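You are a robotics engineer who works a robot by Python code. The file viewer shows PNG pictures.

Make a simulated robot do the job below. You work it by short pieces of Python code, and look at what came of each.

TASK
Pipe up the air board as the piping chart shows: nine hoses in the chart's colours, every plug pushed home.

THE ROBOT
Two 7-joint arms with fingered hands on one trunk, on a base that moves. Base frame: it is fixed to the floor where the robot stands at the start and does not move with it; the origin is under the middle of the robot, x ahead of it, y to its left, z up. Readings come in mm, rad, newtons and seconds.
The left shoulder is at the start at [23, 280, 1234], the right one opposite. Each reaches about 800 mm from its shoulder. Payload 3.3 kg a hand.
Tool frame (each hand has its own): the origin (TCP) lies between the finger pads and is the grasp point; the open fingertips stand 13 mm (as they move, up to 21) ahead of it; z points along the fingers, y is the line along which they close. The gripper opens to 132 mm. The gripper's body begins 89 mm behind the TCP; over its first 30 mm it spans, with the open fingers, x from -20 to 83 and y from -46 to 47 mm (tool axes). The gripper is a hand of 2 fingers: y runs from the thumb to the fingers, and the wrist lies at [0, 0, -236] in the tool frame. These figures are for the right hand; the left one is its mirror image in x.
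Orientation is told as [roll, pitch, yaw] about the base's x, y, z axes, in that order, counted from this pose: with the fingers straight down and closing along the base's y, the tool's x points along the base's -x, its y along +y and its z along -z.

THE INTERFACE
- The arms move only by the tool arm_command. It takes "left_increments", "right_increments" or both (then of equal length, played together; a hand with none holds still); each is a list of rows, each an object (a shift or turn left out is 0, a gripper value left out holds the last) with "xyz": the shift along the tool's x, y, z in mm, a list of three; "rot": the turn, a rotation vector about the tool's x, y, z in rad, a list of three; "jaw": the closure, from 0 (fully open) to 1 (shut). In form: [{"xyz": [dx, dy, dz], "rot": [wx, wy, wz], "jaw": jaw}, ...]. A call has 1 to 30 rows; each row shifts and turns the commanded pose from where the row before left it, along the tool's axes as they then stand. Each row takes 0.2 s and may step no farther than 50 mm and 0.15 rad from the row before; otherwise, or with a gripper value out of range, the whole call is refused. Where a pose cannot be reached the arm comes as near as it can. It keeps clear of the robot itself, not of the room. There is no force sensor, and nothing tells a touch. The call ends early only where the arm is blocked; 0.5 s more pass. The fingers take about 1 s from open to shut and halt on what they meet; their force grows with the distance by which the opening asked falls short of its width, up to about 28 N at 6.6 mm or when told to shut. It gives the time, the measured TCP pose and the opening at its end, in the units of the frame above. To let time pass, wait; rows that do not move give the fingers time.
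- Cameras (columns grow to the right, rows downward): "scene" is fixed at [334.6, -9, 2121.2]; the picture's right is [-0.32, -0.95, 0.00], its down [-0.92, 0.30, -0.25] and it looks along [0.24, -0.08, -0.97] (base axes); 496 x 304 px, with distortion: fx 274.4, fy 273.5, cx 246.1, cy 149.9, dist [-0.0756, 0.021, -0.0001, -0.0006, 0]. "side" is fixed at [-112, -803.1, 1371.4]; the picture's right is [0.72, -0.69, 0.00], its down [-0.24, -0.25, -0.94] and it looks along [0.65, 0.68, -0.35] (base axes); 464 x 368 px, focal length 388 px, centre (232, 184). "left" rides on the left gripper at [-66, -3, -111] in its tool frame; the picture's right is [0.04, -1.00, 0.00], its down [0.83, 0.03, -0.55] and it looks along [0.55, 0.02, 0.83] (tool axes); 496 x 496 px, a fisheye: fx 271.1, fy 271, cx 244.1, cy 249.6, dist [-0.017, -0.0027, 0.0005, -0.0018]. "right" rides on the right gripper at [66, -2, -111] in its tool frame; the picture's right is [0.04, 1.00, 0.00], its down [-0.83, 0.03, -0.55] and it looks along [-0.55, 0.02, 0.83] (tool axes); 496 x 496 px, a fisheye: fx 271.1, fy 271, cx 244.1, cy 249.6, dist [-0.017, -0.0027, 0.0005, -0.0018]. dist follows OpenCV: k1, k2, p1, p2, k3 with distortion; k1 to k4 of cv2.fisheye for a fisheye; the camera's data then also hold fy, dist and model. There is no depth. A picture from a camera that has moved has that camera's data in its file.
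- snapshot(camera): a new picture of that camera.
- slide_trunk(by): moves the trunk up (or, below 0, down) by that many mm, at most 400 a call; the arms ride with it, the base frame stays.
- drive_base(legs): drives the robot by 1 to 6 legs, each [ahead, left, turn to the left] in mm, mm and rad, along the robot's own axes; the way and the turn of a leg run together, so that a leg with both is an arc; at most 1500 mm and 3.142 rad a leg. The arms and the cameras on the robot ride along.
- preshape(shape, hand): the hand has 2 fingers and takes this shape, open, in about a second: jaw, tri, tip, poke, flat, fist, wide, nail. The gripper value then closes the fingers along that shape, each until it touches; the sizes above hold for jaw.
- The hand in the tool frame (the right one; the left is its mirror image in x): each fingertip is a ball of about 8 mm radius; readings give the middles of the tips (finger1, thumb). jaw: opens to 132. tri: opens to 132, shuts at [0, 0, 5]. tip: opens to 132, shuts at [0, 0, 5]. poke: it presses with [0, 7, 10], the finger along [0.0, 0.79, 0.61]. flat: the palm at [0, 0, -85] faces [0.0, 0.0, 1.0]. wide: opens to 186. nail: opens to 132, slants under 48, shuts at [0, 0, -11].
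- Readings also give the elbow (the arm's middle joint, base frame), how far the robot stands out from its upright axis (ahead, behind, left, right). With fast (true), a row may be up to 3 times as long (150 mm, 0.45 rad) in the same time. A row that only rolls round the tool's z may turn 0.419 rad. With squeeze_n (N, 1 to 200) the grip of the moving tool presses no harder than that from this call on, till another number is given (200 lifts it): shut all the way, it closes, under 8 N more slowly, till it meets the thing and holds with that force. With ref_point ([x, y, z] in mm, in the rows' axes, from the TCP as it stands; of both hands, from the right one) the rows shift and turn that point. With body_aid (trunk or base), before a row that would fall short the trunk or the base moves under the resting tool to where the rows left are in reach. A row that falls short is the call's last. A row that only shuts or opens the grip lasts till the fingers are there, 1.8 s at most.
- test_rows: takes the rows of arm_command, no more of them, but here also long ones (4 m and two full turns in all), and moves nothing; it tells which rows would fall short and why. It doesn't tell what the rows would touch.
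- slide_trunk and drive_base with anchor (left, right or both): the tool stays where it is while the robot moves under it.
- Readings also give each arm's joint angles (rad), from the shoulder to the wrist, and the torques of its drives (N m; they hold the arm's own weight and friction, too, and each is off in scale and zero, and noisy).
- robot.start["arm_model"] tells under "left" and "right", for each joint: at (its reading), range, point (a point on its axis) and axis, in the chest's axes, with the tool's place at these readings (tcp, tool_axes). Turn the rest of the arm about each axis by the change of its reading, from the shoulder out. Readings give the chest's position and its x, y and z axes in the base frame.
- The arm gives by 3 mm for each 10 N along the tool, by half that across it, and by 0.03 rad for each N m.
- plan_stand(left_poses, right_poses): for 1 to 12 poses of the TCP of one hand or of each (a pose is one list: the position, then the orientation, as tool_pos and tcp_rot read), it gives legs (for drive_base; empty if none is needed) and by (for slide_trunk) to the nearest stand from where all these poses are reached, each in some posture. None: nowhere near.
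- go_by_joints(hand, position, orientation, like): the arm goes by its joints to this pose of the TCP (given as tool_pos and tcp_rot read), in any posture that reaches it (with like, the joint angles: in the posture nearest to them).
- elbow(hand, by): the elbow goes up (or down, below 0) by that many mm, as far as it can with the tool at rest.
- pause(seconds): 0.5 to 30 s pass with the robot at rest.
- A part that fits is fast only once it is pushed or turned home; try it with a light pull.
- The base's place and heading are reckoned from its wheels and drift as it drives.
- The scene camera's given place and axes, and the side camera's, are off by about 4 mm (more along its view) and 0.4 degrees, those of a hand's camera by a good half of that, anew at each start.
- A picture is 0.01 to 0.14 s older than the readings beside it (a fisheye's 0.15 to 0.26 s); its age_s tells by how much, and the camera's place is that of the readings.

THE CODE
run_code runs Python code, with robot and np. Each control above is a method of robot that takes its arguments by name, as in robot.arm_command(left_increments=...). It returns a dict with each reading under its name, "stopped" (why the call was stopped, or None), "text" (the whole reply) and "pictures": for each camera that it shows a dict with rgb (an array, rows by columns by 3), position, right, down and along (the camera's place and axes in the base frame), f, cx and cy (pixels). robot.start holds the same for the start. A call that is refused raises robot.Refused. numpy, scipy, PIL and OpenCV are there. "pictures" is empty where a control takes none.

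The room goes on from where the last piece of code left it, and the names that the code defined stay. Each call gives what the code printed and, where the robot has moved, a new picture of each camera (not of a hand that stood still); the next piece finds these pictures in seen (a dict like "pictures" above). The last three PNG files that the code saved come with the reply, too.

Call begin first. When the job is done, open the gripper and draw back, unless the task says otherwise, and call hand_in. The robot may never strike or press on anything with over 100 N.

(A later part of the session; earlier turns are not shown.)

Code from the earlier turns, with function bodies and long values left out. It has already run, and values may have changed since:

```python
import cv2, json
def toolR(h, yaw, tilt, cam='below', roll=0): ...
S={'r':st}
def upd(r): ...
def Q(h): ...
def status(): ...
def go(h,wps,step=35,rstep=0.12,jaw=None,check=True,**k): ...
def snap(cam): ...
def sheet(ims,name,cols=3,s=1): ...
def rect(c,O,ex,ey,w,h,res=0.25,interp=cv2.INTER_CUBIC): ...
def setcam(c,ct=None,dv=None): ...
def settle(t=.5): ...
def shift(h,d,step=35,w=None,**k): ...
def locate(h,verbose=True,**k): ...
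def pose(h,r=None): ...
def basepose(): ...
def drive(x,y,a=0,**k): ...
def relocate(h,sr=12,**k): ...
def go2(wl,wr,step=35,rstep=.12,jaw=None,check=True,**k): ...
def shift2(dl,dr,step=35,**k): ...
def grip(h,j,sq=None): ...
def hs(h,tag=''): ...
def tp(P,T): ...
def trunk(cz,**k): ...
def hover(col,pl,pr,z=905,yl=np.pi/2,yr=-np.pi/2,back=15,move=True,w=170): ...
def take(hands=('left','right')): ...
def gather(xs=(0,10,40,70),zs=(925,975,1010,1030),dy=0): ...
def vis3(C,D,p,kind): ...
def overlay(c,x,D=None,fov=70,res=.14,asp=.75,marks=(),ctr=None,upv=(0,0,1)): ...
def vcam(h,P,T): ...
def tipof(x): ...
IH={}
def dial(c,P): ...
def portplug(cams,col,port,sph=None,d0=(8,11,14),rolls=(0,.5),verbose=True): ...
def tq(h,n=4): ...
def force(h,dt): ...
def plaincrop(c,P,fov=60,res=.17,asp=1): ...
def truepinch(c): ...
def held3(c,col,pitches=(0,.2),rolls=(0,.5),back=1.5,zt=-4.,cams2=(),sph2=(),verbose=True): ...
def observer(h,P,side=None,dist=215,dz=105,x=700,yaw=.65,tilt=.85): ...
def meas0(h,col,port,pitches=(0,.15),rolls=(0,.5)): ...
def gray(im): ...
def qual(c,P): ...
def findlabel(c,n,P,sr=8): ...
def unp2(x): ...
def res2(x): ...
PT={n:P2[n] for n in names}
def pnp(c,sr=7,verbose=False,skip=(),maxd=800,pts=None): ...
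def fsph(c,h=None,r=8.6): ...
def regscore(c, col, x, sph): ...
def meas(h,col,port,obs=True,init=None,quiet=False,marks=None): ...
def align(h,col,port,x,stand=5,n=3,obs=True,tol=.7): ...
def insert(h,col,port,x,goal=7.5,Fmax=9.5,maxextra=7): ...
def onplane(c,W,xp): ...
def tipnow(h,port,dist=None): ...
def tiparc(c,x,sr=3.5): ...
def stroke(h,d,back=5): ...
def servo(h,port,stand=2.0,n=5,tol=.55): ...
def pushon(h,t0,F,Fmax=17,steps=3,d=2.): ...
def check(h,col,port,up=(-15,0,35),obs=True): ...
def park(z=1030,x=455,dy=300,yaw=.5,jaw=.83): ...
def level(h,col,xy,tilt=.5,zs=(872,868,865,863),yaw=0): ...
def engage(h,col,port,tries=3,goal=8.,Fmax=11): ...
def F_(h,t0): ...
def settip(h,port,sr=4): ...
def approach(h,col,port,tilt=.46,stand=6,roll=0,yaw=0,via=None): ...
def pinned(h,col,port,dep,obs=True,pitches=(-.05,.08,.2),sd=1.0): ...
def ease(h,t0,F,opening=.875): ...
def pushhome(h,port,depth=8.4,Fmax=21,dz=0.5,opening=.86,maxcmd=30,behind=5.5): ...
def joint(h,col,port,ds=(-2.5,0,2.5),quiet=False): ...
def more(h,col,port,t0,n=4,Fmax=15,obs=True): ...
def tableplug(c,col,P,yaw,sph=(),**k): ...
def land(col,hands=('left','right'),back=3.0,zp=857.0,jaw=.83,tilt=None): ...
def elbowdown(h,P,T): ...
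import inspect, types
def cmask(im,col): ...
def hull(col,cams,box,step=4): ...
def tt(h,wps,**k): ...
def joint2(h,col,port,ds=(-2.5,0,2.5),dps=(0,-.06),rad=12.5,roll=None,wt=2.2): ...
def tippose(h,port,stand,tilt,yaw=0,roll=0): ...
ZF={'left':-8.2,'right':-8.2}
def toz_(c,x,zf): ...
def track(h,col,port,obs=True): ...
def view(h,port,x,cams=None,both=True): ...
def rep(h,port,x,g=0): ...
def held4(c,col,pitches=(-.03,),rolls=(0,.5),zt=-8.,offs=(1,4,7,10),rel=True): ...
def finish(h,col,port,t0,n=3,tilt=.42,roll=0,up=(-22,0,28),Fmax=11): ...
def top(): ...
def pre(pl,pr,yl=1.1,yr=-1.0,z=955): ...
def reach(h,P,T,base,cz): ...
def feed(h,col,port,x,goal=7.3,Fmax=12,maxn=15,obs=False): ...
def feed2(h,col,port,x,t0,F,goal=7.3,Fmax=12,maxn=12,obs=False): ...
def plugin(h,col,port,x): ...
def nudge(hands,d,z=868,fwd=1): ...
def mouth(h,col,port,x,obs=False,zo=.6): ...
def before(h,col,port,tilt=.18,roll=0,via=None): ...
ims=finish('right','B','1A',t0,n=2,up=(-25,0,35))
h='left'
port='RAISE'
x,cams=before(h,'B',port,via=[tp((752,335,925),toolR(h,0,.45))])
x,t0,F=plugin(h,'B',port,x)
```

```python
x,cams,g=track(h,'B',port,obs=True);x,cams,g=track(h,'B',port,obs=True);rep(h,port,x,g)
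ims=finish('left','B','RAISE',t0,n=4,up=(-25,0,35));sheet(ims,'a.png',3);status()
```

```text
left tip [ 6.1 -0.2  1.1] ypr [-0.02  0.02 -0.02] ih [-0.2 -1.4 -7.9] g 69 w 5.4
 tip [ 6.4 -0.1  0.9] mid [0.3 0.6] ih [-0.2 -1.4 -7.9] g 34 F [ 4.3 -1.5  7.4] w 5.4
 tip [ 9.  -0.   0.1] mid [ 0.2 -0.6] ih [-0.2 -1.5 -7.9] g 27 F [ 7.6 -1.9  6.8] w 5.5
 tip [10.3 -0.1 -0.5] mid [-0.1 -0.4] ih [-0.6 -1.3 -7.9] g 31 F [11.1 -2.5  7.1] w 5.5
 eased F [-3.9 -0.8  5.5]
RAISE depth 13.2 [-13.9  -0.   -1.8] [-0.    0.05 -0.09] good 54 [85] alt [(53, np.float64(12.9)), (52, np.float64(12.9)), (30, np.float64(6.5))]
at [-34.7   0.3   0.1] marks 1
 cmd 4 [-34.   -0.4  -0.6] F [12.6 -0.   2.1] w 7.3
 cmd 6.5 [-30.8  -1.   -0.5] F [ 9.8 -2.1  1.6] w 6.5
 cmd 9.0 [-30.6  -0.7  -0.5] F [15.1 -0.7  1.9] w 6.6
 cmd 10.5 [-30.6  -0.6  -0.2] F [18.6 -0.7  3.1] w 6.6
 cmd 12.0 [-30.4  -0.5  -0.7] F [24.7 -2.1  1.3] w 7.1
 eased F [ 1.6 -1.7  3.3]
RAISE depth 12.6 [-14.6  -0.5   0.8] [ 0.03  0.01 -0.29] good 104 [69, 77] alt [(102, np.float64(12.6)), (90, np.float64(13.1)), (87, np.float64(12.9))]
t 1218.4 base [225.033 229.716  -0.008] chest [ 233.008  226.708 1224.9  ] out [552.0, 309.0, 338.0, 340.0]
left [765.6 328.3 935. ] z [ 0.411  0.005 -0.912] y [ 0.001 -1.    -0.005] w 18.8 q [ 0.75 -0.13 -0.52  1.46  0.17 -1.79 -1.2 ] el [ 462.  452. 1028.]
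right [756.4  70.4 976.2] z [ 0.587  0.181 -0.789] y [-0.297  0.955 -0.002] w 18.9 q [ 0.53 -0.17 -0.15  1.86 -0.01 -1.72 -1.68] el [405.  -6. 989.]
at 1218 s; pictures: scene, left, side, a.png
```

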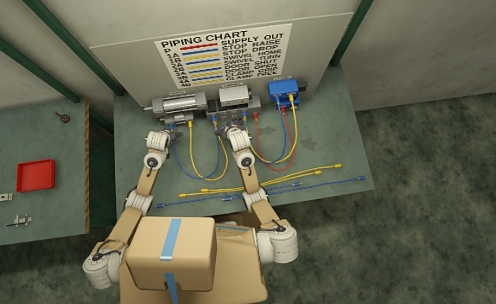

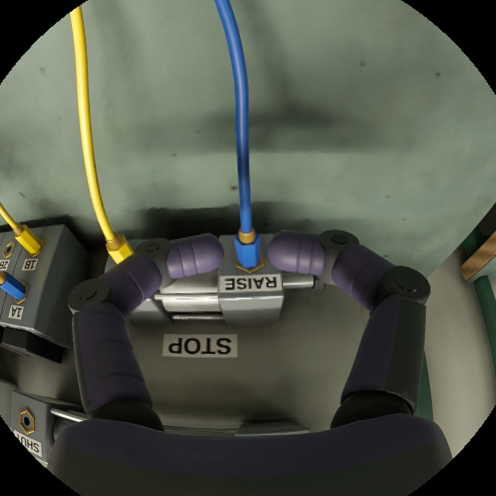

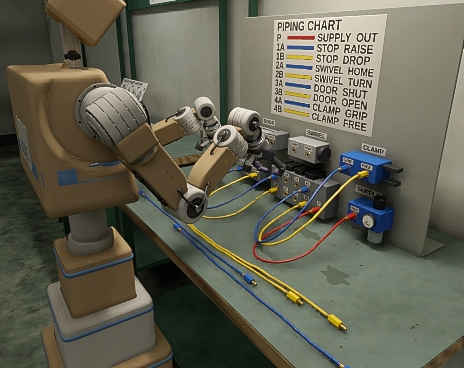

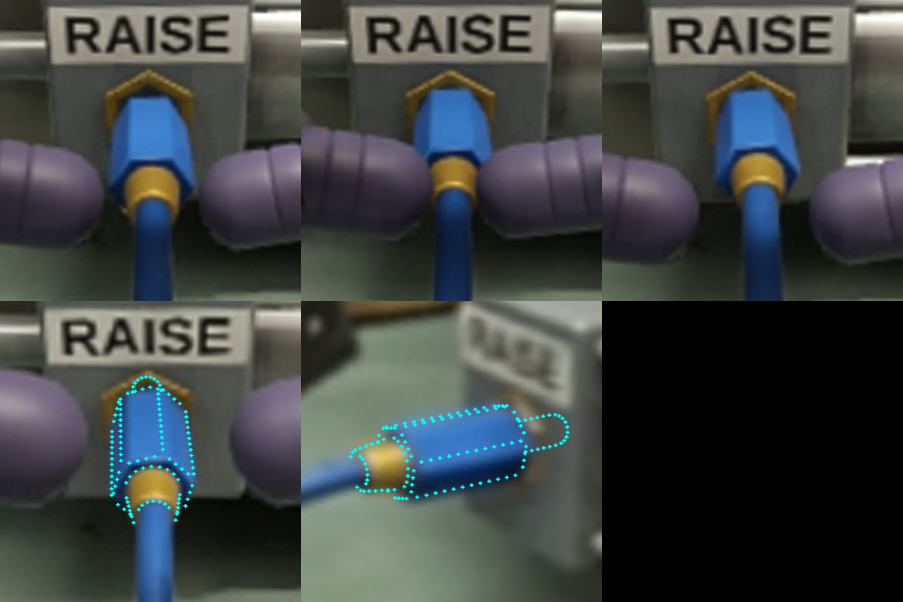

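```python
go2([tp((735,345,975),toolR('left',0,.6))],[tp((735,70,1000),toolR('right',0,.65))],step=20,rstep=.07)
trunk(1400);drive(120,100,0);relocate('left');park(z=1090,x=470);top()
def outline(h):
    settle();c=setcam(snap(h));p,R=c['tp'],c['tR'];im=rect(c,p+R@np.array([0,0,-35.]),R[:,1],R[:,2],160,120,.33).copy()
    for y in range(-80,81,20): cv2.line(im,(int((y+80)/.33),0),(int((y+80)/.33),im.shape[0]),(255,255,0) if y==0 else (90,200,90),1)
    for z in range(-80,21,20): cv2.line(im,(0,int((z+95)/.33)),(im.shape[1],int((z+95)/.33)),(255,255,0) if z==0 else (90,200,90),1)
    return im
ims=[];h='right'
grip(h,.93);hs(h,'nail');ims.append(outline(h))
for sh in('jaw','tip','tri'):
    upd(robot.preshape(shape=sh,hand=h));grip(h,.91);hs(h,sh);ims.append(outline(h))
sheet(ims,'a.png',2)
```

```text
pnp ['TURN', 'LDROP', 'L4A', 'LHOME', 'L2A', 'L3A', 'L1A'] dp [-1.11  1.08  0.42] dr [-0.3 -1.4  1.4] rms 0.05
nail [ 596.  -202.9 1081.9] w 8.0 tips [[0.5, 10.7, -11.6], [0.5, -13.0, -11.5]] d 23.7
jaw [ 596.  -202.9 1082. ] w 10.3 tips [[-0.1, 3.8, 1.2], [-0.1, -10.6, 1.9]] d 14.4
tip [ 595.9 -202.9 1081.9] w 11.1 tips [[0.0, 13.3, 4.5], [0.7, -13.8, 4.2]] d 27.1
tri [ 595.9 -202.9 1081.9] w 10.8 tips [[-0.1, 9.3, 4.0], [0.6, -13.1, 4.2]] d 22.4
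at 1242 s; pictures: scene, right, left, side, t.png, a.png
```

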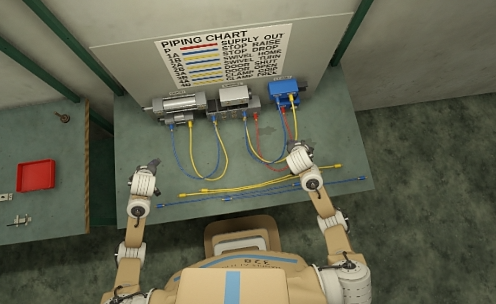

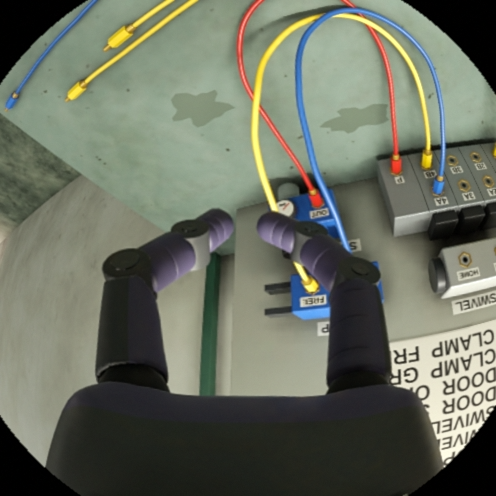

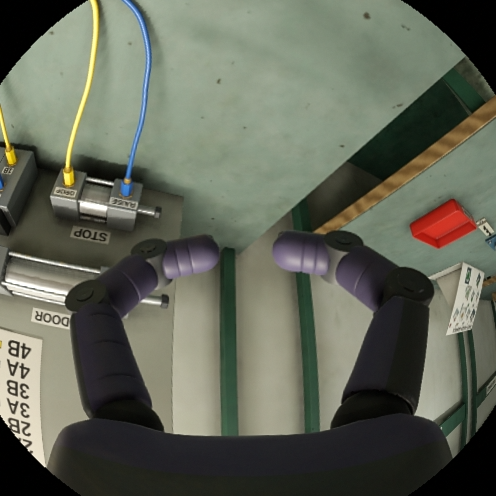

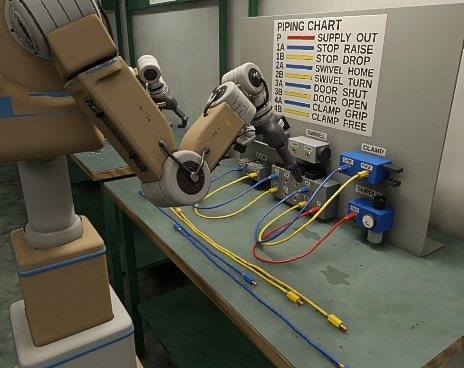

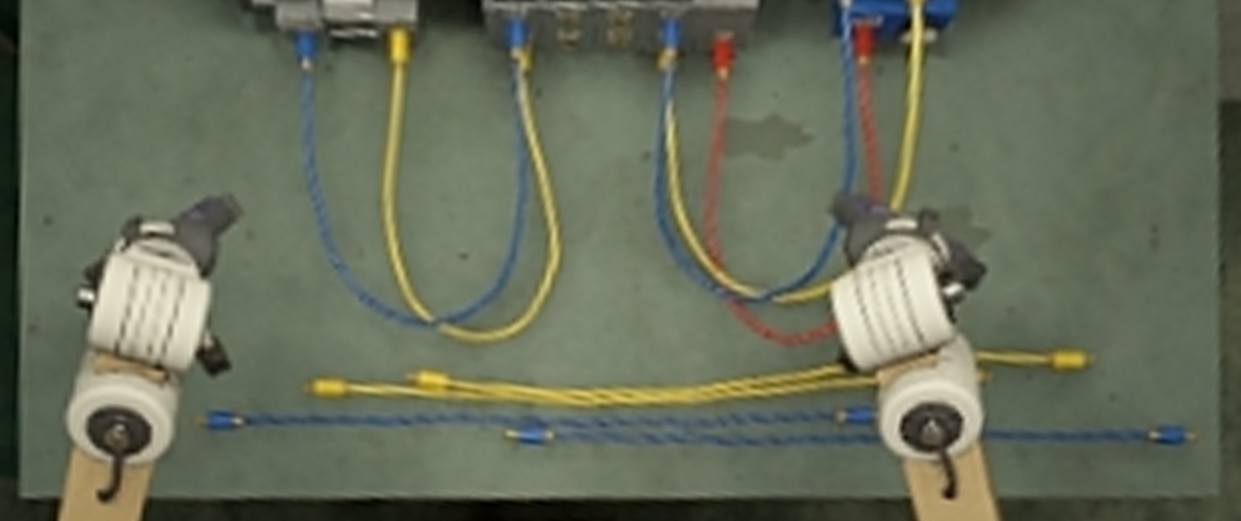

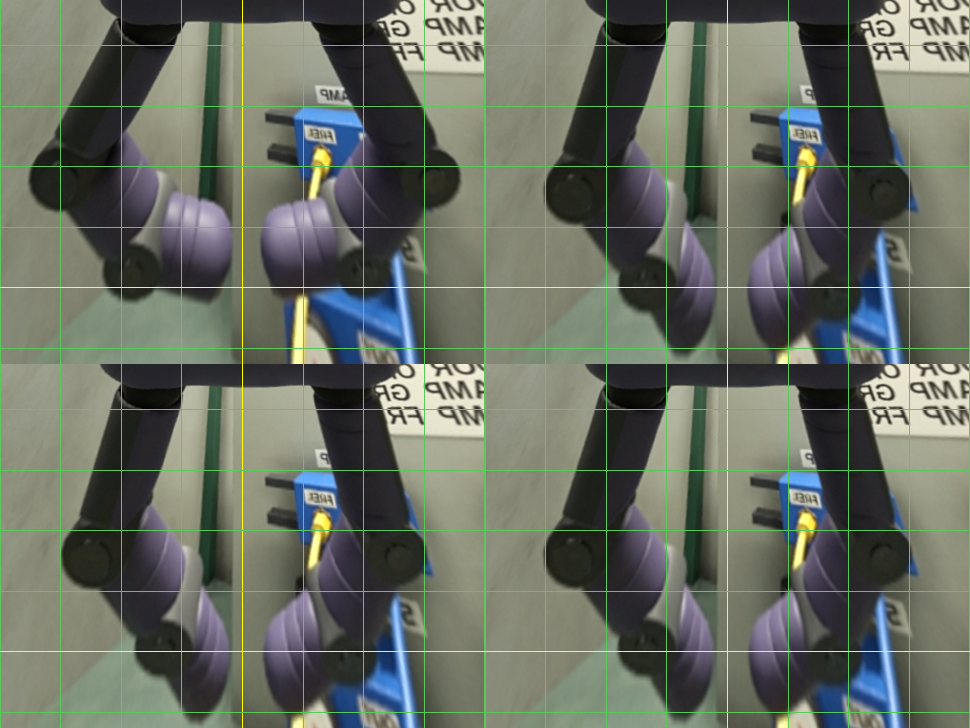

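```python
upd(robot.preshape(shape='nail',hand='right'));grip('right',.83)
trunk(1425);drive(105,4,0);relocate('left')
TILT=.45;pre((493,322),(503,-314),z=965)
hover('Y',(493,322),(503,-314),back=8);status()
```

```text
pnp ['LOPEN', 'OPEN', 'LSHUT', 'SHUT', 'LDROP', 'L2A', 'L2B', 'L3B', 'L1A'] dp [ 0.49 -2.89  0.84] dr [ 0.2 -0.8 -2.5] rms 0.05
plug Y [493.28 315.08 859.1    1.54   0.01  -0.01] score 1.17 good 61
plug Y [ 505.06 -313.98  859.1    -1.55    0.02    0.02] score 1.15 good 71
t 1252.3 base [106.705   3.202  -0.007] chest [ 110.975    0.426 1425.3  ] out [469.0, 308.0, 404.0, 387.0]
left [492.9 320.7 895.3] z [-0.008  0.439 -0.898] y [ 1.    -0.001 -0.01 ] w 20.9 q [ 0.37  0.23 -0.66  1.26  0.22 -1.68  0.32] el [ 252.  329. 1168.]
right [ 501.1 -306.8  893.8] z [-0.002 -0.437 -0.9  ] y [ 1.     0.001 -0.003] w 22.3 q [ 0.42  0.18 -0.7   1.17  0.2  -1.65  0.35] el [ 257. -315. 1170.]
at 1252 s; pictures: scene, right, left, side, p.png
```

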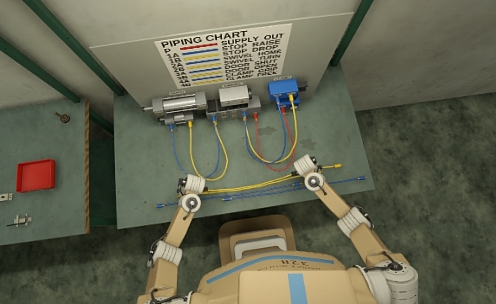

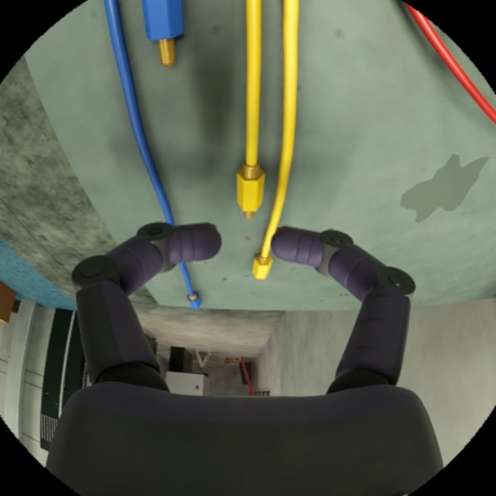

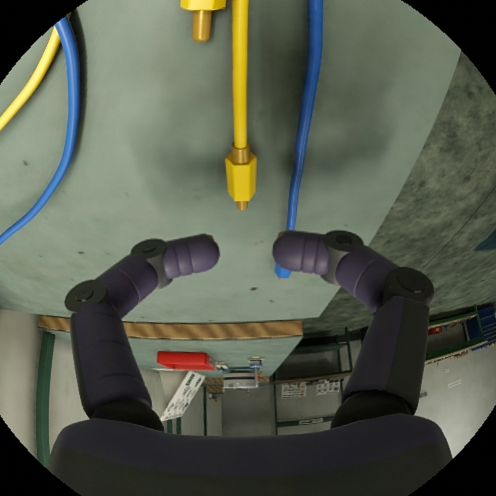

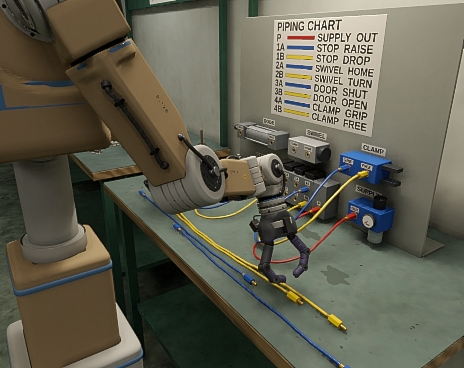

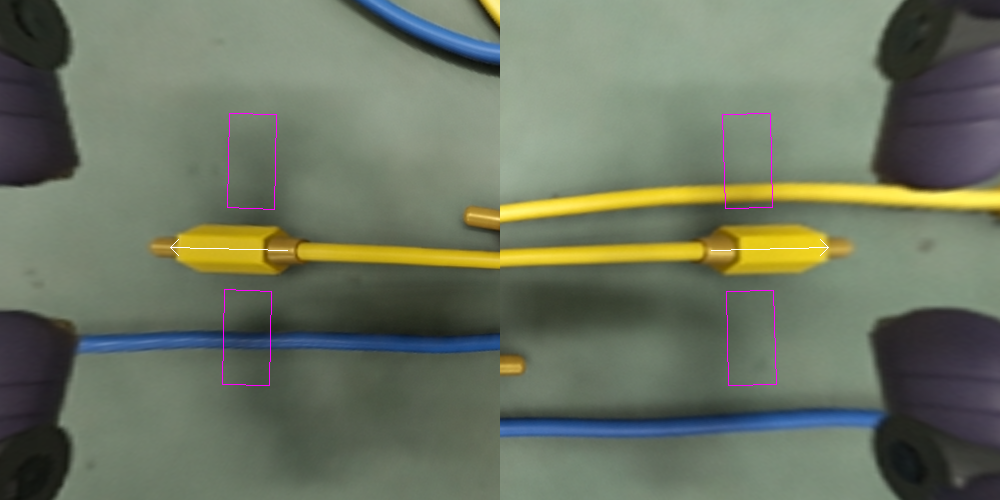

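```python
o=nudge(('left','right'),{'left':14,'right':-22})
hover('Y',o['left'][:2],o['right'][:2],yl=1.5,yr=-1.7,back=8)
```

```text
plug Y [500.88 313.75 859.1    1.45   0.01  -0.  ] score 1.14 good 64
plug Y [ 487.69 -314.83  859.1    -1.62    0.02   -0.02] score 1.15 good 68
at 1260 s; pictures: scene, right, left, side, p.png
```

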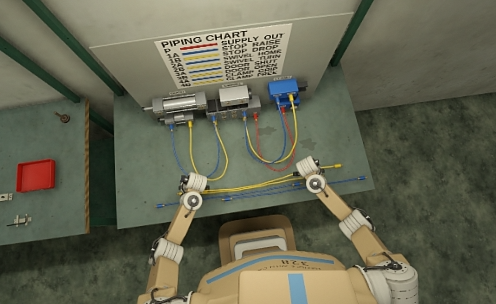

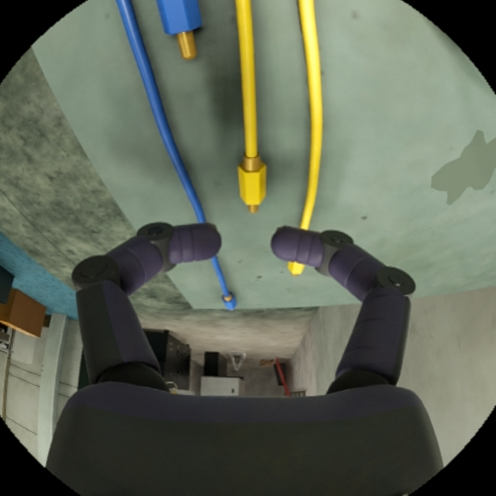

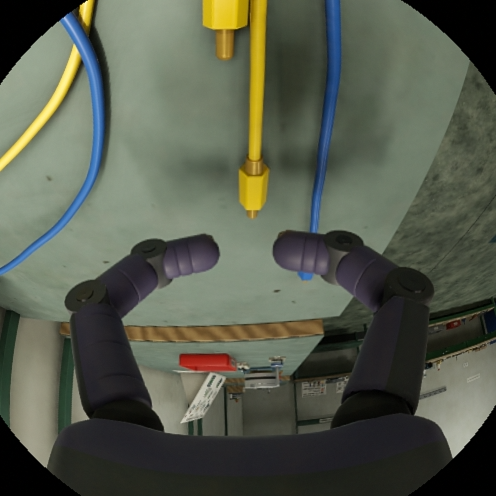

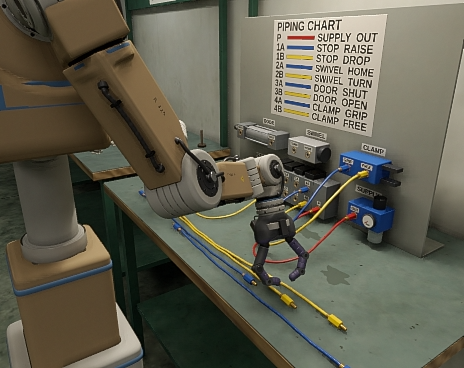

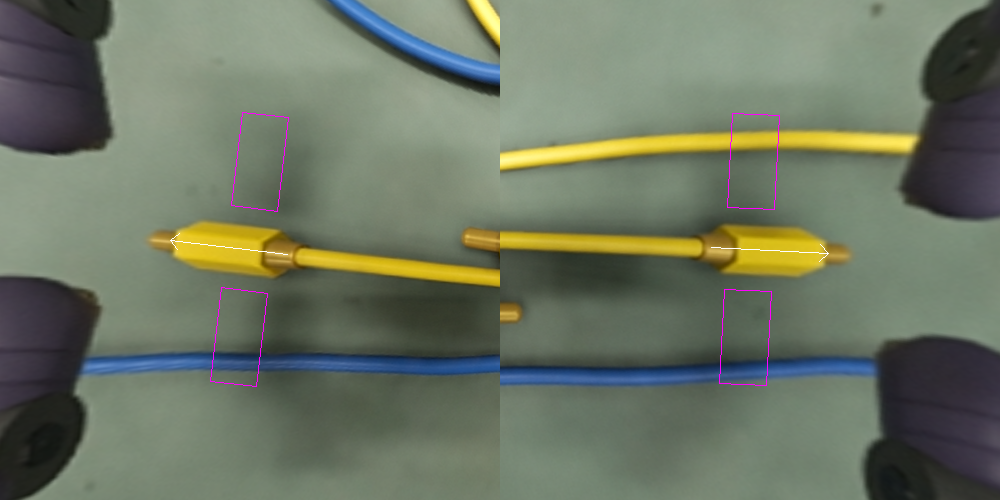

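```python
src=inspect.getsource(land).replace("x=XP[h];return tp((x[0]-back*np.cos(x[3]),x[1]-back*np.sin(x[3]),z),T[h])","x=XP[h];bk=back[h] if isinstance(back,dict) else back;return tp((x[0]-bk*np.cos(x[3]),x[1]-bk*np.sin(x[3]),z),T[h])");exec(src)
ims=land('Y',back={'left':4,'right':6.5});ims+=take();sheet(ims,'a.png',2,2)
if min(S['r']['left_gripper_width'],S['r']['right_gripper_width'])>5:
    go2([tp((485,307,915),toolR('left',1.55,TILT))],[tp((482,-305,915),toolR('right',-1.57,TILT))],step=10,rstep=.08,check=False)
    shift2([0,0,40],[0,0,40],15);settle();top();hs('left');hs('right')
```

```text
left refit [-1.38 -0.04 -0.    0.  ] good 53
right refit [ 0.22 -1.21 -0.   -0.  ] good 61
left pinch [500.4 309.7 858.5] err [ 1.4 -0.  -0.6]
right pinch [ 490.3 -310.2  857.7] err [ 2.1 -0.6 -1.4]
landed [501.  314.4 848.6] w 22.4 tips [[-0.1, 18.0, -10.8], [0.5, -19.9, -12.3]] d 37.9
landed [ 490.1 -315.   847.8] w 23.3 tips [[0.0, 19.2, -11.1], [-0.4, -19.6, -11.4]] d 38.8
shut [501.6 313.9 848.5] w 13.1 tips [[0.6, 12.6, -12.3], [0.0, -15.0, -10.8]] d 27.6
shut [ 490.2 -315.1  847.4] w 13.5 tips [[1.3, 12.8, -12.3], [0.3, -14.9, -11.8]] d 27.7
lifted [500.  314.5 873.6] w 9.0 tips [[-0.5, 10.4, -11.0], [-1.4, -14.1, -11.1]] d 24.5
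lifted [ 486.6 -315.1  874.1] w 9.8 tips [[0.7, 12.0, -11.8], [0.5, -14.8, -12.0]] d 26.8
 [486.8 310.5 945.6] w 8.7 tips [[-0.5, 10.4, -11.0], [-1.4, -14.1, -11.1]] d 24.5
 [ 483.  -311.1  945.1] w 9.6 tips [[0.2, 11.9, -10.9], [0.5, -14.8, -12.0]] d 26.7
at 1273 s; pictures: scene, right, left, side, a.png, t.png
```

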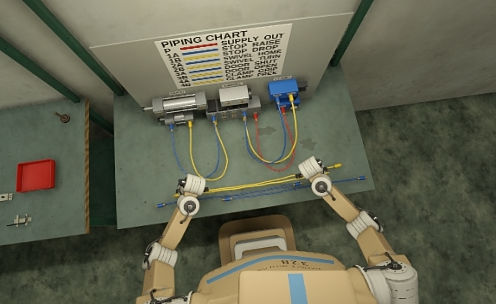

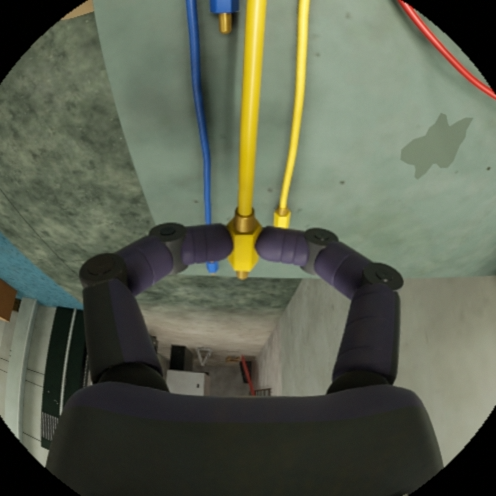

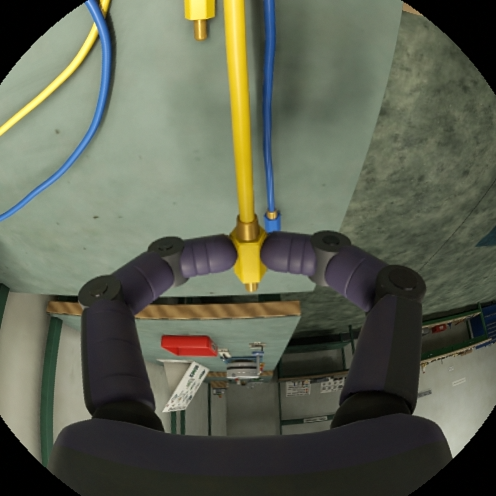

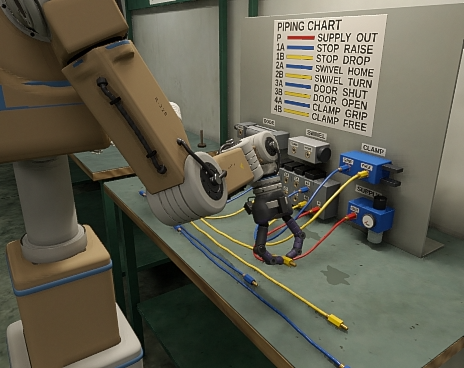

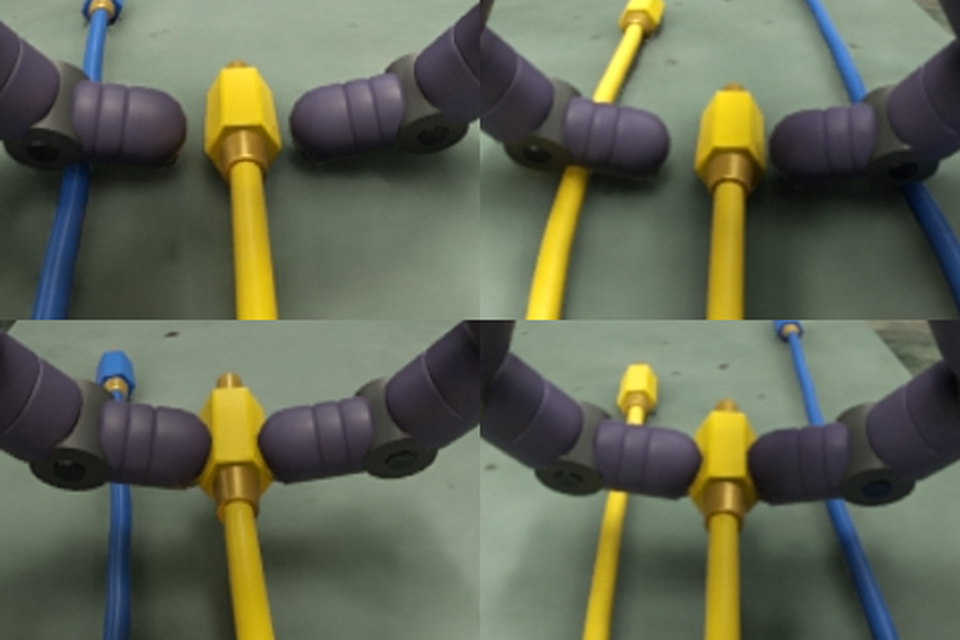

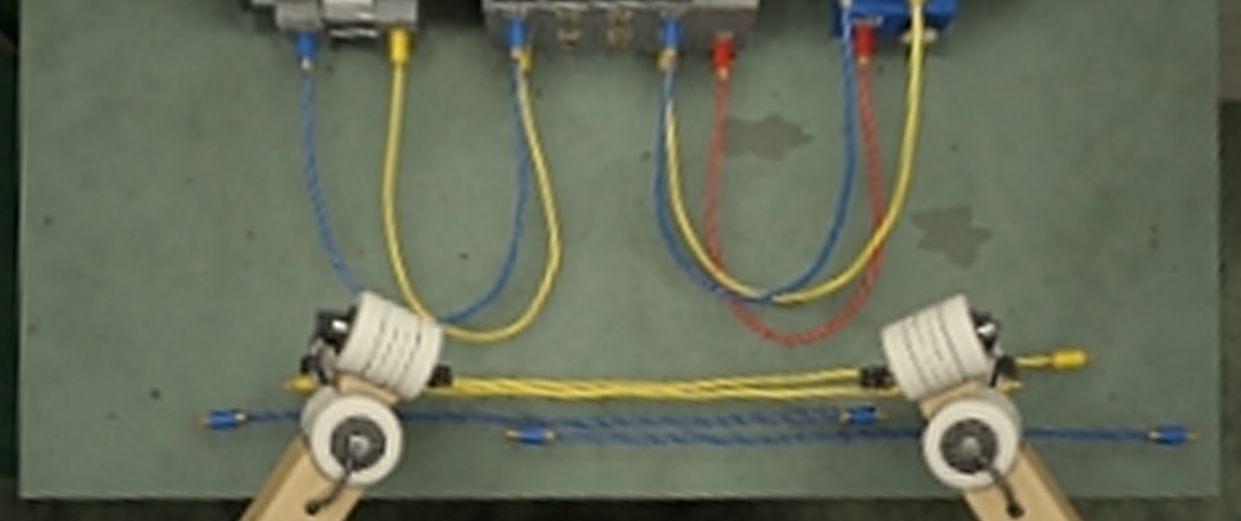

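```python
TILT=.55
gather(xs=(15,35,55,75),zs=(985,1025,1050,1060));trunk(1340,anchor='both');status()
for base in((218,230,0),(218,270,0),(210,250,.1)):
    for cz in(1260,1220,1180):
        print(base,cz,reach('right',(806,30,892),toolR('right',0,.2,roll=-.55),base,cz),reach('right',(760,50,920),toolR('right',0,.3,roll=-.55),base,cz))
```

```text
t 1279.2 base [106.705   3.202  -0.007] chest [ 110.458   -1.194 1342.3  ] out [466.0, 308.0, 333.0, 333.0]
left [ 562.3  193.8 1051. ] z [ 0.523  0.003 -0.853] y [-0.    -1.    -0.003] w 8.5 q [ 0.33 -0.01 -0.25  2.09 -0.23 -1.88 -1.11] el [ 247.  270. 1077.]
right [ 563.3 -183.8 1051.6] z [ 0.528 -0.002 -0.849] y [ 0.003  1.    -0.001] w 9.1 q [ 0.35 -0.03 -0.28  2.05 -0.28 -1.87 -1.04] el [ 242. -266. 1081.]
(218, 230, 0) 1260 (-1, None) (np.float64(0.28), [1.0, -0.13, -0.7, 0.75, -0.82, -1.7, -0.33])
(218, 230, 0) 1220 (-1, None) (np.float64(0.22), [1.12, -0.18, -0.55, 0.62, -1.18, -1.77, -0.07])
(218, 230, 0) 1180 (np.float64(0.11), [1.28, -0.29, -0.68, 0.2, 0.0, -1.52, -1.17]) (np.float64(0.08), [1.22, -0.23, -0.39, 0.51, -1.38, -1.88, 0.06])
(218, 270, 0) 1260 (-1, None) (np.float64(0.31), [1.03, -0.05, -0.65, 0.73, -1.15, -1.67, -0.09])
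(218, 270, 0) 1220 (np.float64(0.24), [1.15, -0.16, -0.71, 0.38, -0.08, -1.51, -1.11]) (np.float64(0.11), [0.89, -0.01, -0.58, 1.11, -0.55, -1.9, -0.72])
(218, 270, 0) 1180 (np.float64(0.29), [1.2, -0.11, -0.64, 0.49, -0.42, -1.63, -0.86]) (np.float64(0.01), [0.91, -0.02, -0.56, 1.2, -0.44, -2.0, -0.87])
(210, 250, 0.1) 1260 (np.float64(0.33), [1.07, -0.07, -0.71, 0.42, -0.16, -1.49, -0.96]) (np.float64(0.16), [0.91, -0.01, -0.46, 0.89, -1.14, -1.85, -0.13])
(210, 250, 0.1) 1220 (np.float64(0.38), [1.12, -0.02, -0.63, 0.52, -0.55, -1.61, -0.67]) (np.float64(0.04), [0.83, 0.05, -0.55, 1.22, -0.47, -1.97, -0.76])
(210, 250, 0.1) 1180 (np.float64(0.33), [1.22, -0.03, -0.55, 0.47, -0.82, -1.67, -0.48]) (-1, None)
at 1279 s; pictures: scene, right, left, side
```

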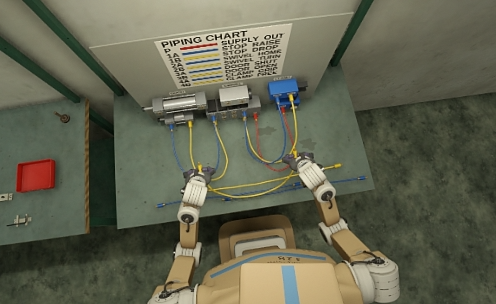

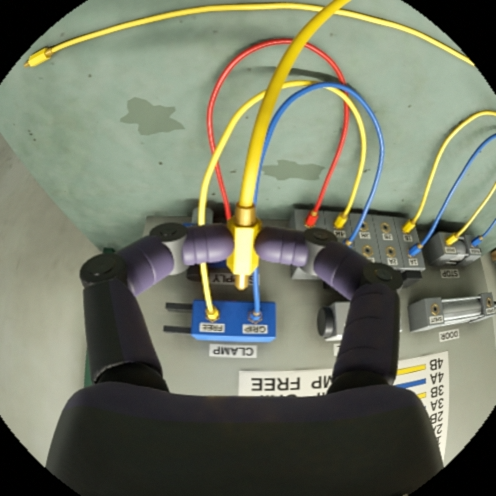

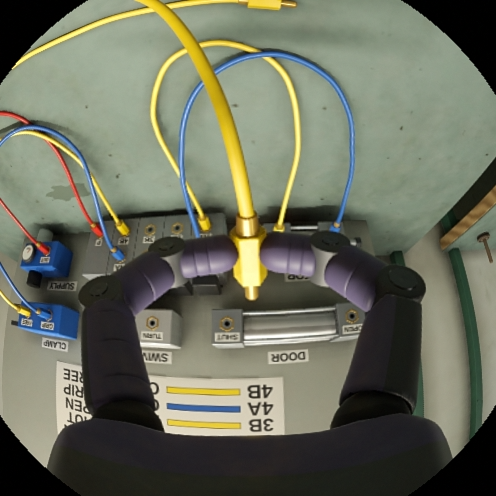

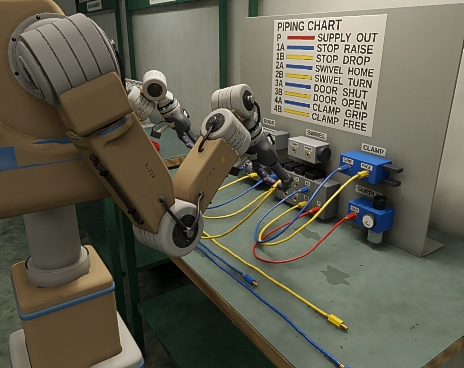

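```python
r=drive(205,268,0.04);print(r['text'][-60:]);relocate('left');print(basepose())
go2([tp((750,400,1110),toolR('left',0,.66))],[tp((765,75,1105),toolR('right',0,.62))],step=30)
trunk(1228);go('left',[tp((755,350,1000),toolR('left',-.3,.7))],step=15,rstep=.07);settle();status()
ims=[]
for h in('left','right'):
    c=locate(h,verbose=False);x=held4(c,'Y',offs=(2,5,8),pitches=(0,-.2),rolls=(0,),zt=-8);ims.append(overlay(c,x,fov=60,res=.15,asp=1))
sheet(ims,'b.png',2)
x,ims=joint2('right','Y','3B',ds=(-3,0,3),roll=0);sheet(ims,'a.png',2)
```

```text
-0.0065], [0.1405, 0.9901, -0.0004], [0.0065, -0.0005, 1.0]]
pnp ['LSHUT', 'LDROP', 'L1A'] dp [-1.13  1.35  1.49] dr [ 1.3 -0.7  1.1] rms 0.03
[200.679 259.41    0.037]
t 1289.3 base [200.679 259.41    0.037] chest [ 210.181  257.496 1228.2  ] out [580.0, 308.0, 341.0, 335.0]
left [762.3 349.4 990.2] z [ 0.616 -0.187 -0.765] y [-0.294 -0.956 -0.002] w 8.1 q [ 0.66 -0.2  -0.34  1.62 -0.02 -1.59 -1.48] el [ 413.  475. 1015.]
right [772.5  75.9 982.7] z [ 0.583  0.001 -0.812] y [0.002 1.    0.003] w 8.8 q [ 0.66 -0.05 -0.13  1.71 -0.42 -1.75 -0.99] el [ 431.   -2. 1011.]
left tilt 0.70 plug [760.08 351.37 999.7   -0.29   0.71  -0.1 ] inhand [ 4.4 -2.1 -7.9] good 57 alt [(57, 0.71), (57, 0.71), (53, 0.71)] w 8.1
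right tilt 0.63 plug [771.29  75.53 991.4    0.     0.67   0.04] inhand [-4.5  0.3 -8. ] good 55 alt [(54, 0.67), (53, 0.67), (53, 0.67)] w 8.8
right tip-port [-30.2  45.7 115.8] yaw 0.03 pitch 0.61 roll 0.01 inhand [-4.3  0.1 -8.8] good 115 [88, 48] alt [(113, [0.1, -0.0, -0.0]), (112, [-1.5, -0.3, 0.7])] marks 8 5
at 1291 s; pictures: scene, right, left, side, b.png, a.png
```

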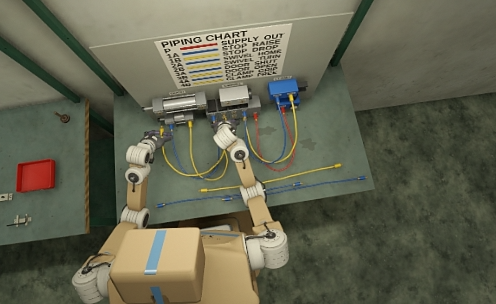

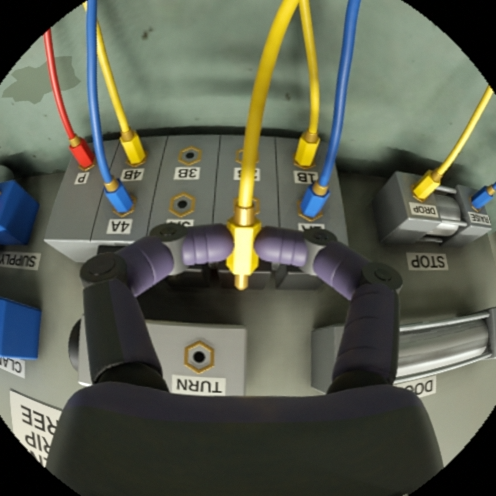

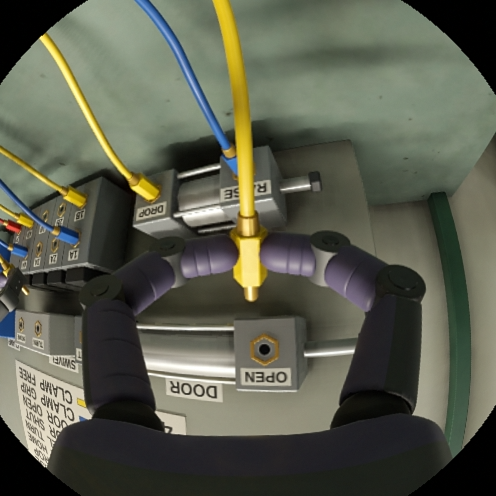

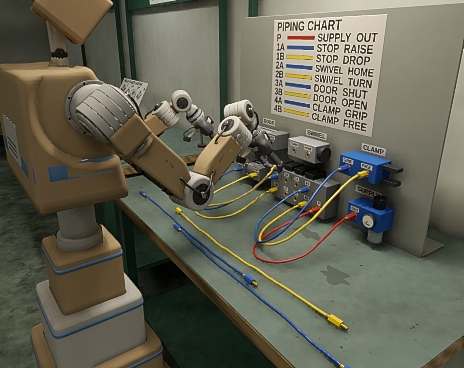

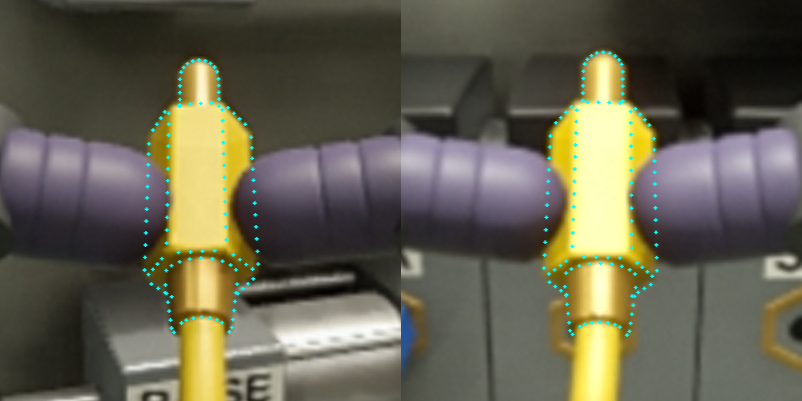

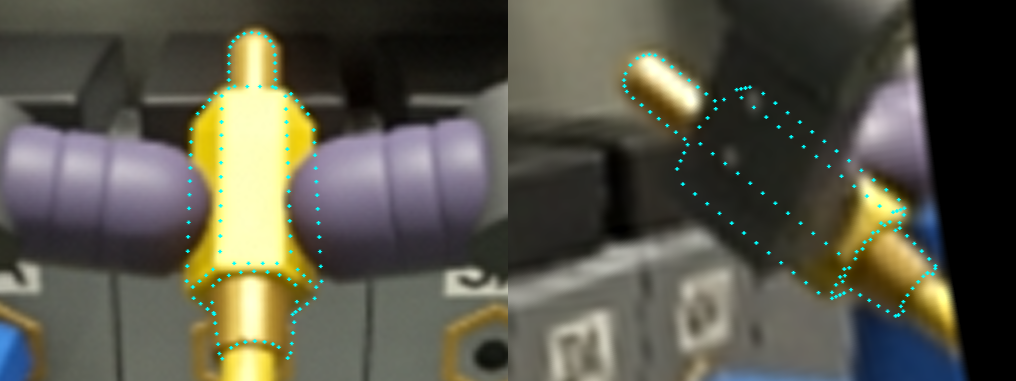

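```python
ZF['right']=-8.6;h='right';port='3B';RO=-.55
b=basepose();r=drive(218,b[1]+6,b[2],anchor='both');print(r['text'][-60:]);relocate('right',verbose=False);print(basepose())
w=[tp((762,50,960),toolR(h,0,.5,roll=-.3)),tp((764,38,915),toolR(h,0,.36,roll=RO)),tippose(h,port,25,.22,roll=RO)]
print(tt(h,w+[tippose(h,port,-14,.2,roll=RO)],step=20,rstep=.1))
go(h,w,step=12,rstep=.06)
x,cams,g=track(h,'Y',port,obs=False);rep(h,port,x,g);sheet(view(h,port,x,cams),'a.png',2);status()
```

```text
.0209], [0.1407, 0.9901, 0.0006], [0.0206, -0.0036, 0.9998]]
[213.715 261.494   0.04 ]
ok
right tip [-25.6  -2.6   0.6] ypr [ 0.12  0.2  -0.58] ih [-4.1  0.1 -8.6] g 62 w 8.8
t 1297.4 base [213.616 261.476   0.04 ] chest [ 225.865  263.432 1228.2  ] out [563.0, 305.0, 340.0, 349.0]
left [760.3 349.5 991.5] z [ 0.615 -0.189 -0.765] y [-0.294 -0.956  0.   ] w 8.1 q [ 0.63 -0.19 -0.39  1.7  -0.01 -1.63 -1.45] el [ 418.  484. 1011.]
right [769.1  22.7 878.8] z [ 0.221 -0.51  -0.831] y [-0.001  0.852 -0.523] w 8.8 q [ 0.9   0.05 -0.6   1.04 -0.44 -1.84 -0.79] el [ 489.   -8. 1060.]
at 1297 s; pictures: scene, right, side, a.png
```

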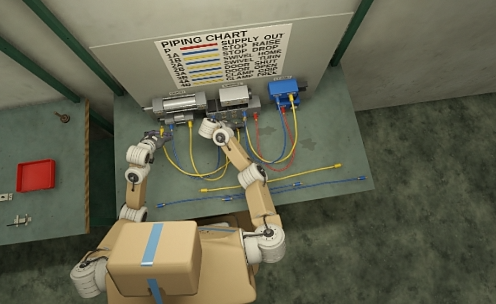

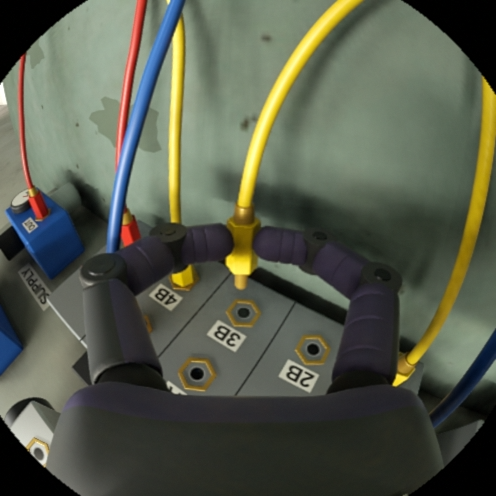

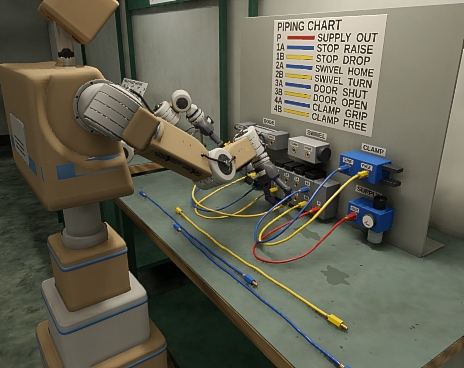

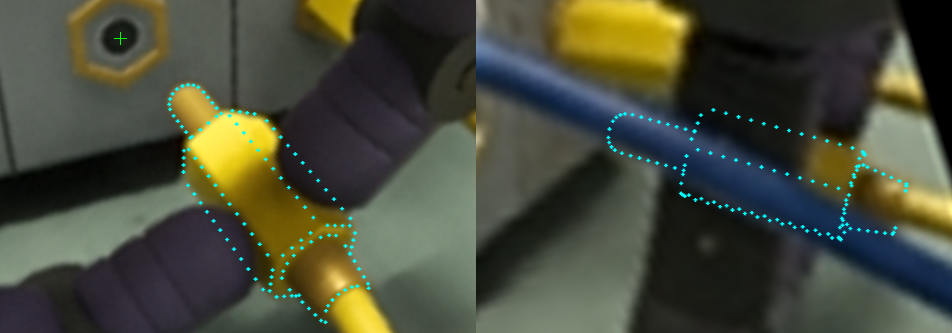

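```python
def upvec(h):
    u=-pose(h)[1][1:,2];return u/np.linalg.norm(u)
def mouth(h,col,port,x,obs=False,zo=.6):
    t0=None;F=np.zeros(3);slides=0;ok=False;u=upvec(h)
    for i in range(13):
        t=tipof(x)-PT[port];e=t[1:]-u*zo
        if t0 is None and t[0]<-1 and (t[0]<-4 or np.hypot(*e)>.8) and i<4:
            d=-np.r_[t[0]+2.2,e];stroke(h,d*([1,.9,.9] if i<1 else [1,.55,.55]),back=4 if t[0]>-4.5 else 0)
        elif F[0]>2.8:
            if slides>=3: break
            slides+=1;e=e+u*min(t[0]+.1,0);n=np.hypot(*e)+1e-6;shift(h,[-.6 if F[0]>4.5 else 0,*(-e/n*np.clip(n*.8,1.,1.8))],1.2)
        else:
            if t0 is None: t0=np.array(S['r'][h+'_joint torques'])
            lat=np.clip(-e*.5,-1,1)*(np.abs(e)>.4)*(t[0]<.5);shift(h,[1.8,*lat],1.2)
        x,cams,g=track(h,col,port,obs);F=F_(h,t0) if t0 is not None else np.zeros(3);t=tipof(x)-PT[port]
        print(' tip',t.round(1),'mid',(x[:3]-PT[port])[1:].round(1),'yaw %.2f pitch %.2f'%(x[3],x[4]),'ih',IH[h][0].round(1),'g %.0f'%g,'F',F.round(1),'w',S['r'][h+'_gripper_width'],'q4 %.2f'%Q(h)[3])
        if t0 is not None and (t[0]>2.0 or (t[0]>1.0 and F[0]>2)): ok=np.hypot(*(t[1:]-u*zo))<2.1;break
    return x,t0,F,cams,ok
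go(h,[tippose(h,port,9,.19,roll=RO)],step=5,rstep=.03,check=False)
x,cams,g=track(h,'Y',port,obs=False);rep(h,port,x,g)
x,t0,F=plugin(h,'Y',port,x)
```

```text
right tip [-10.3  -1.8   0.8] ypr [ 0.11  0.19 -0.56] ih [-4.1  0.1 -8.6] g 53 w 8.8
 tip [-2.4  0.8  1.4] mid [-2.2 -3.7] yaw 0.11 pitch 0.19 ih [-4.   0.1 -8.6] g 50 F [0. 0. 0.] w 8.8 q4 0.75
 tip [-2.9  0.6  0.5] mid [-2.4 -4.5] yaw 0.11 pitch 0.18 ih [-4.   0.  -8.6] g 51 F [0. 0. 0.] w 8.8 q4 0.75
 tip [0.1 0.5 0.9] mid [-2.4 -4. ] yaw 0.11 pitch 0.18 ih [-4.   0.1 -8.6] g 54 F [ 0.6 -0.2 -0. ] w 8.8 q4 0.72
 tip [1.9 0.4 1.2] mid [-2.8 -4. ] yaw 0.12 pitch 0.19 ih [-4.   0.1 -8.6] g 45 F [ 1.6 -1.2 -0. ] w 8.8 q4 0.70
 tip [2.4 0.6 1.3] mid [-3.1 -4.2] yaw 0.14 pitch 0.20 ih [-4.   0.4 -8.6] g 46 F [ 3.5 -1.1  0.7] w 7.6 q4 0.69
 in the mouth
 tip [3.4 0.6 1.2] mid [-2.3 -3.5] yaw 0.11 pitch 0.18 ih [-4.   0.4 -8.6] g 43 F [4.7 2.2 2.7] w 7.5 q4 0.66
 tip [3.5 0.6 1. ] mid [-1.1 -1.9] yaw 0.06 pitch 0.11 ih [-3.7  0.5 -8.6] g 44 F [1.8 3.1 4.5] w 6.9 q4 0.67
 tip [6.  0.5 1.1] mid [-0.5 -0.6] yaw 0.04 pitch 0.06 ih [-3.5  0.6 -8.6] g 43 F [4.  2.3 6.4] w 6.6 q4 0.63
 tip [7.1 0.8 1.3] mid [-0.  0.] yaw 0.03 pitch 0.05 ih [-3.5  0.5 -8.6] g 41 F [5.9 2.5 5.6] w 6.6 q4 0.60
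 tip [8.4 0.7 1.3] mid [-0.2 -0.1] yaw 0.03 pitch 0.05 ih [-3.4  0.6 -8.6] g 43 F [8.6 1.3 5.7] w 6.6 q4 0.57
at 1315 s; pictures: scene, right, side, a.png
```

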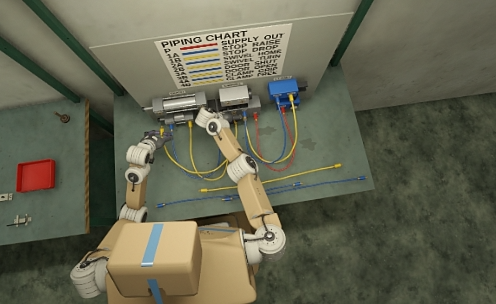

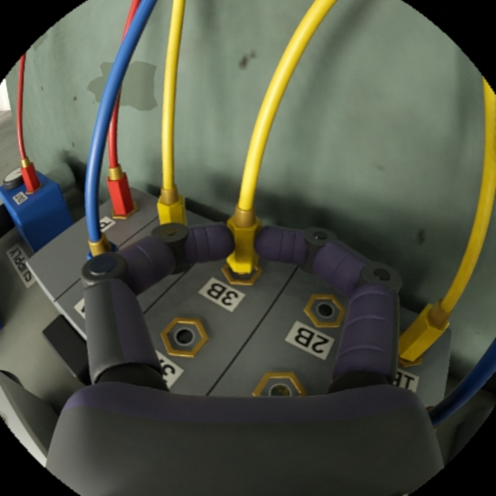

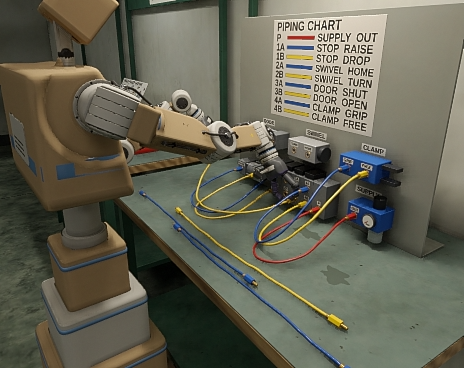

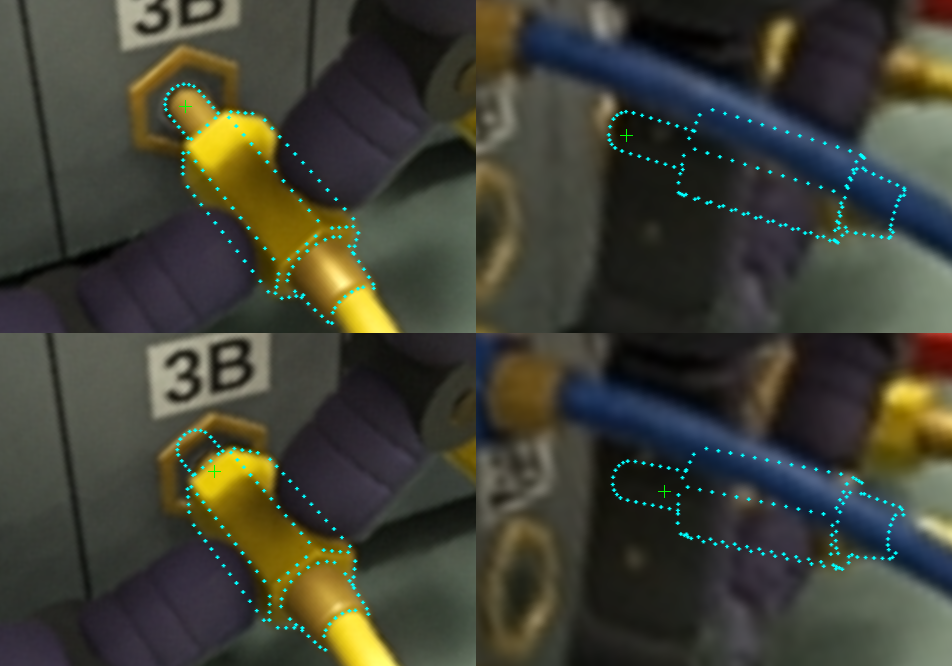

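```python
ims=finish('right','Y','3B',t0,n=2,roll=RO,tilt=.38,up=(-25,14,30));sheet(ims,'a.png',3);status()
```

```text
tip [11.1  0.9  1.2] mid [0.3 0.4] ih [-2.9  0.5 -8.6] g 44 F [8.4 2.  4.1] w 6.6
 tip [11.9  1.   1.2] mid [ 0.1 -0. ] ih [-2.9  0.5 -8.6] g 46 F [8.4 1.7 3.3] w 6.4
 eased F [1.4 0.9 5.8]
3B depth 13.2 [-14.   -0.5  -0.8] [0.03 0.07 0.5 ] good 42 [80] alt [(42, np.float64(12.0)), (39, np.float64(10.3)), (26, np.float64(3.9))]
at [-34.7  -0.1   0.7] marks 6
 cmd 4 [-33.2  -2.5   2.2] F [ 9.6 -1.3 -0.2] w 0.0
 cmd 6.5 [-33.   -2.9   1.9] F [16.3 -2.7 -0.4] w 0.0
 cmd 8.0 [-32.9  -2.7   1.9] F [23.4 -0.9  0.8] w 0.0
 eased F [0.2 1.5 0.6]
3B depth 15.0 [-12.2  -0.4  -0.8] [-0.    0.02  0.54] good 95 [85, 66] alt [(92, np.float64(14.9)), (68, np.float64(12.6)), (66, np.float64(13.4))]
t 1338.7 base [213.616 261.476   0.04 ] chest [ 226.266  264.015 1227.3  ] out [563.0, 305.0, 340.0, 357.0]
left [760.5 349.3 990. ] z [ 0.618 -0.186 -0.764] y [-0.291 -0.957 -0.002] w 8.1 q [ 0.62 -0.19 -0.39  1.7  -0.01 -1.62 -1.45] el [ 418.  485. 1010.]
right [760.5  41.7 913.2] z [ 0.369 -0.488 -0.791] y [-0.002  0.85  -0.526] w 20.0 q [ 0.82  0.08 -0.63  1.35 -0.48 -1.93 -0.75] el [ 474.  -19. 1042.]
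at 1339 s; pictures: scene, right, side, a.png
```

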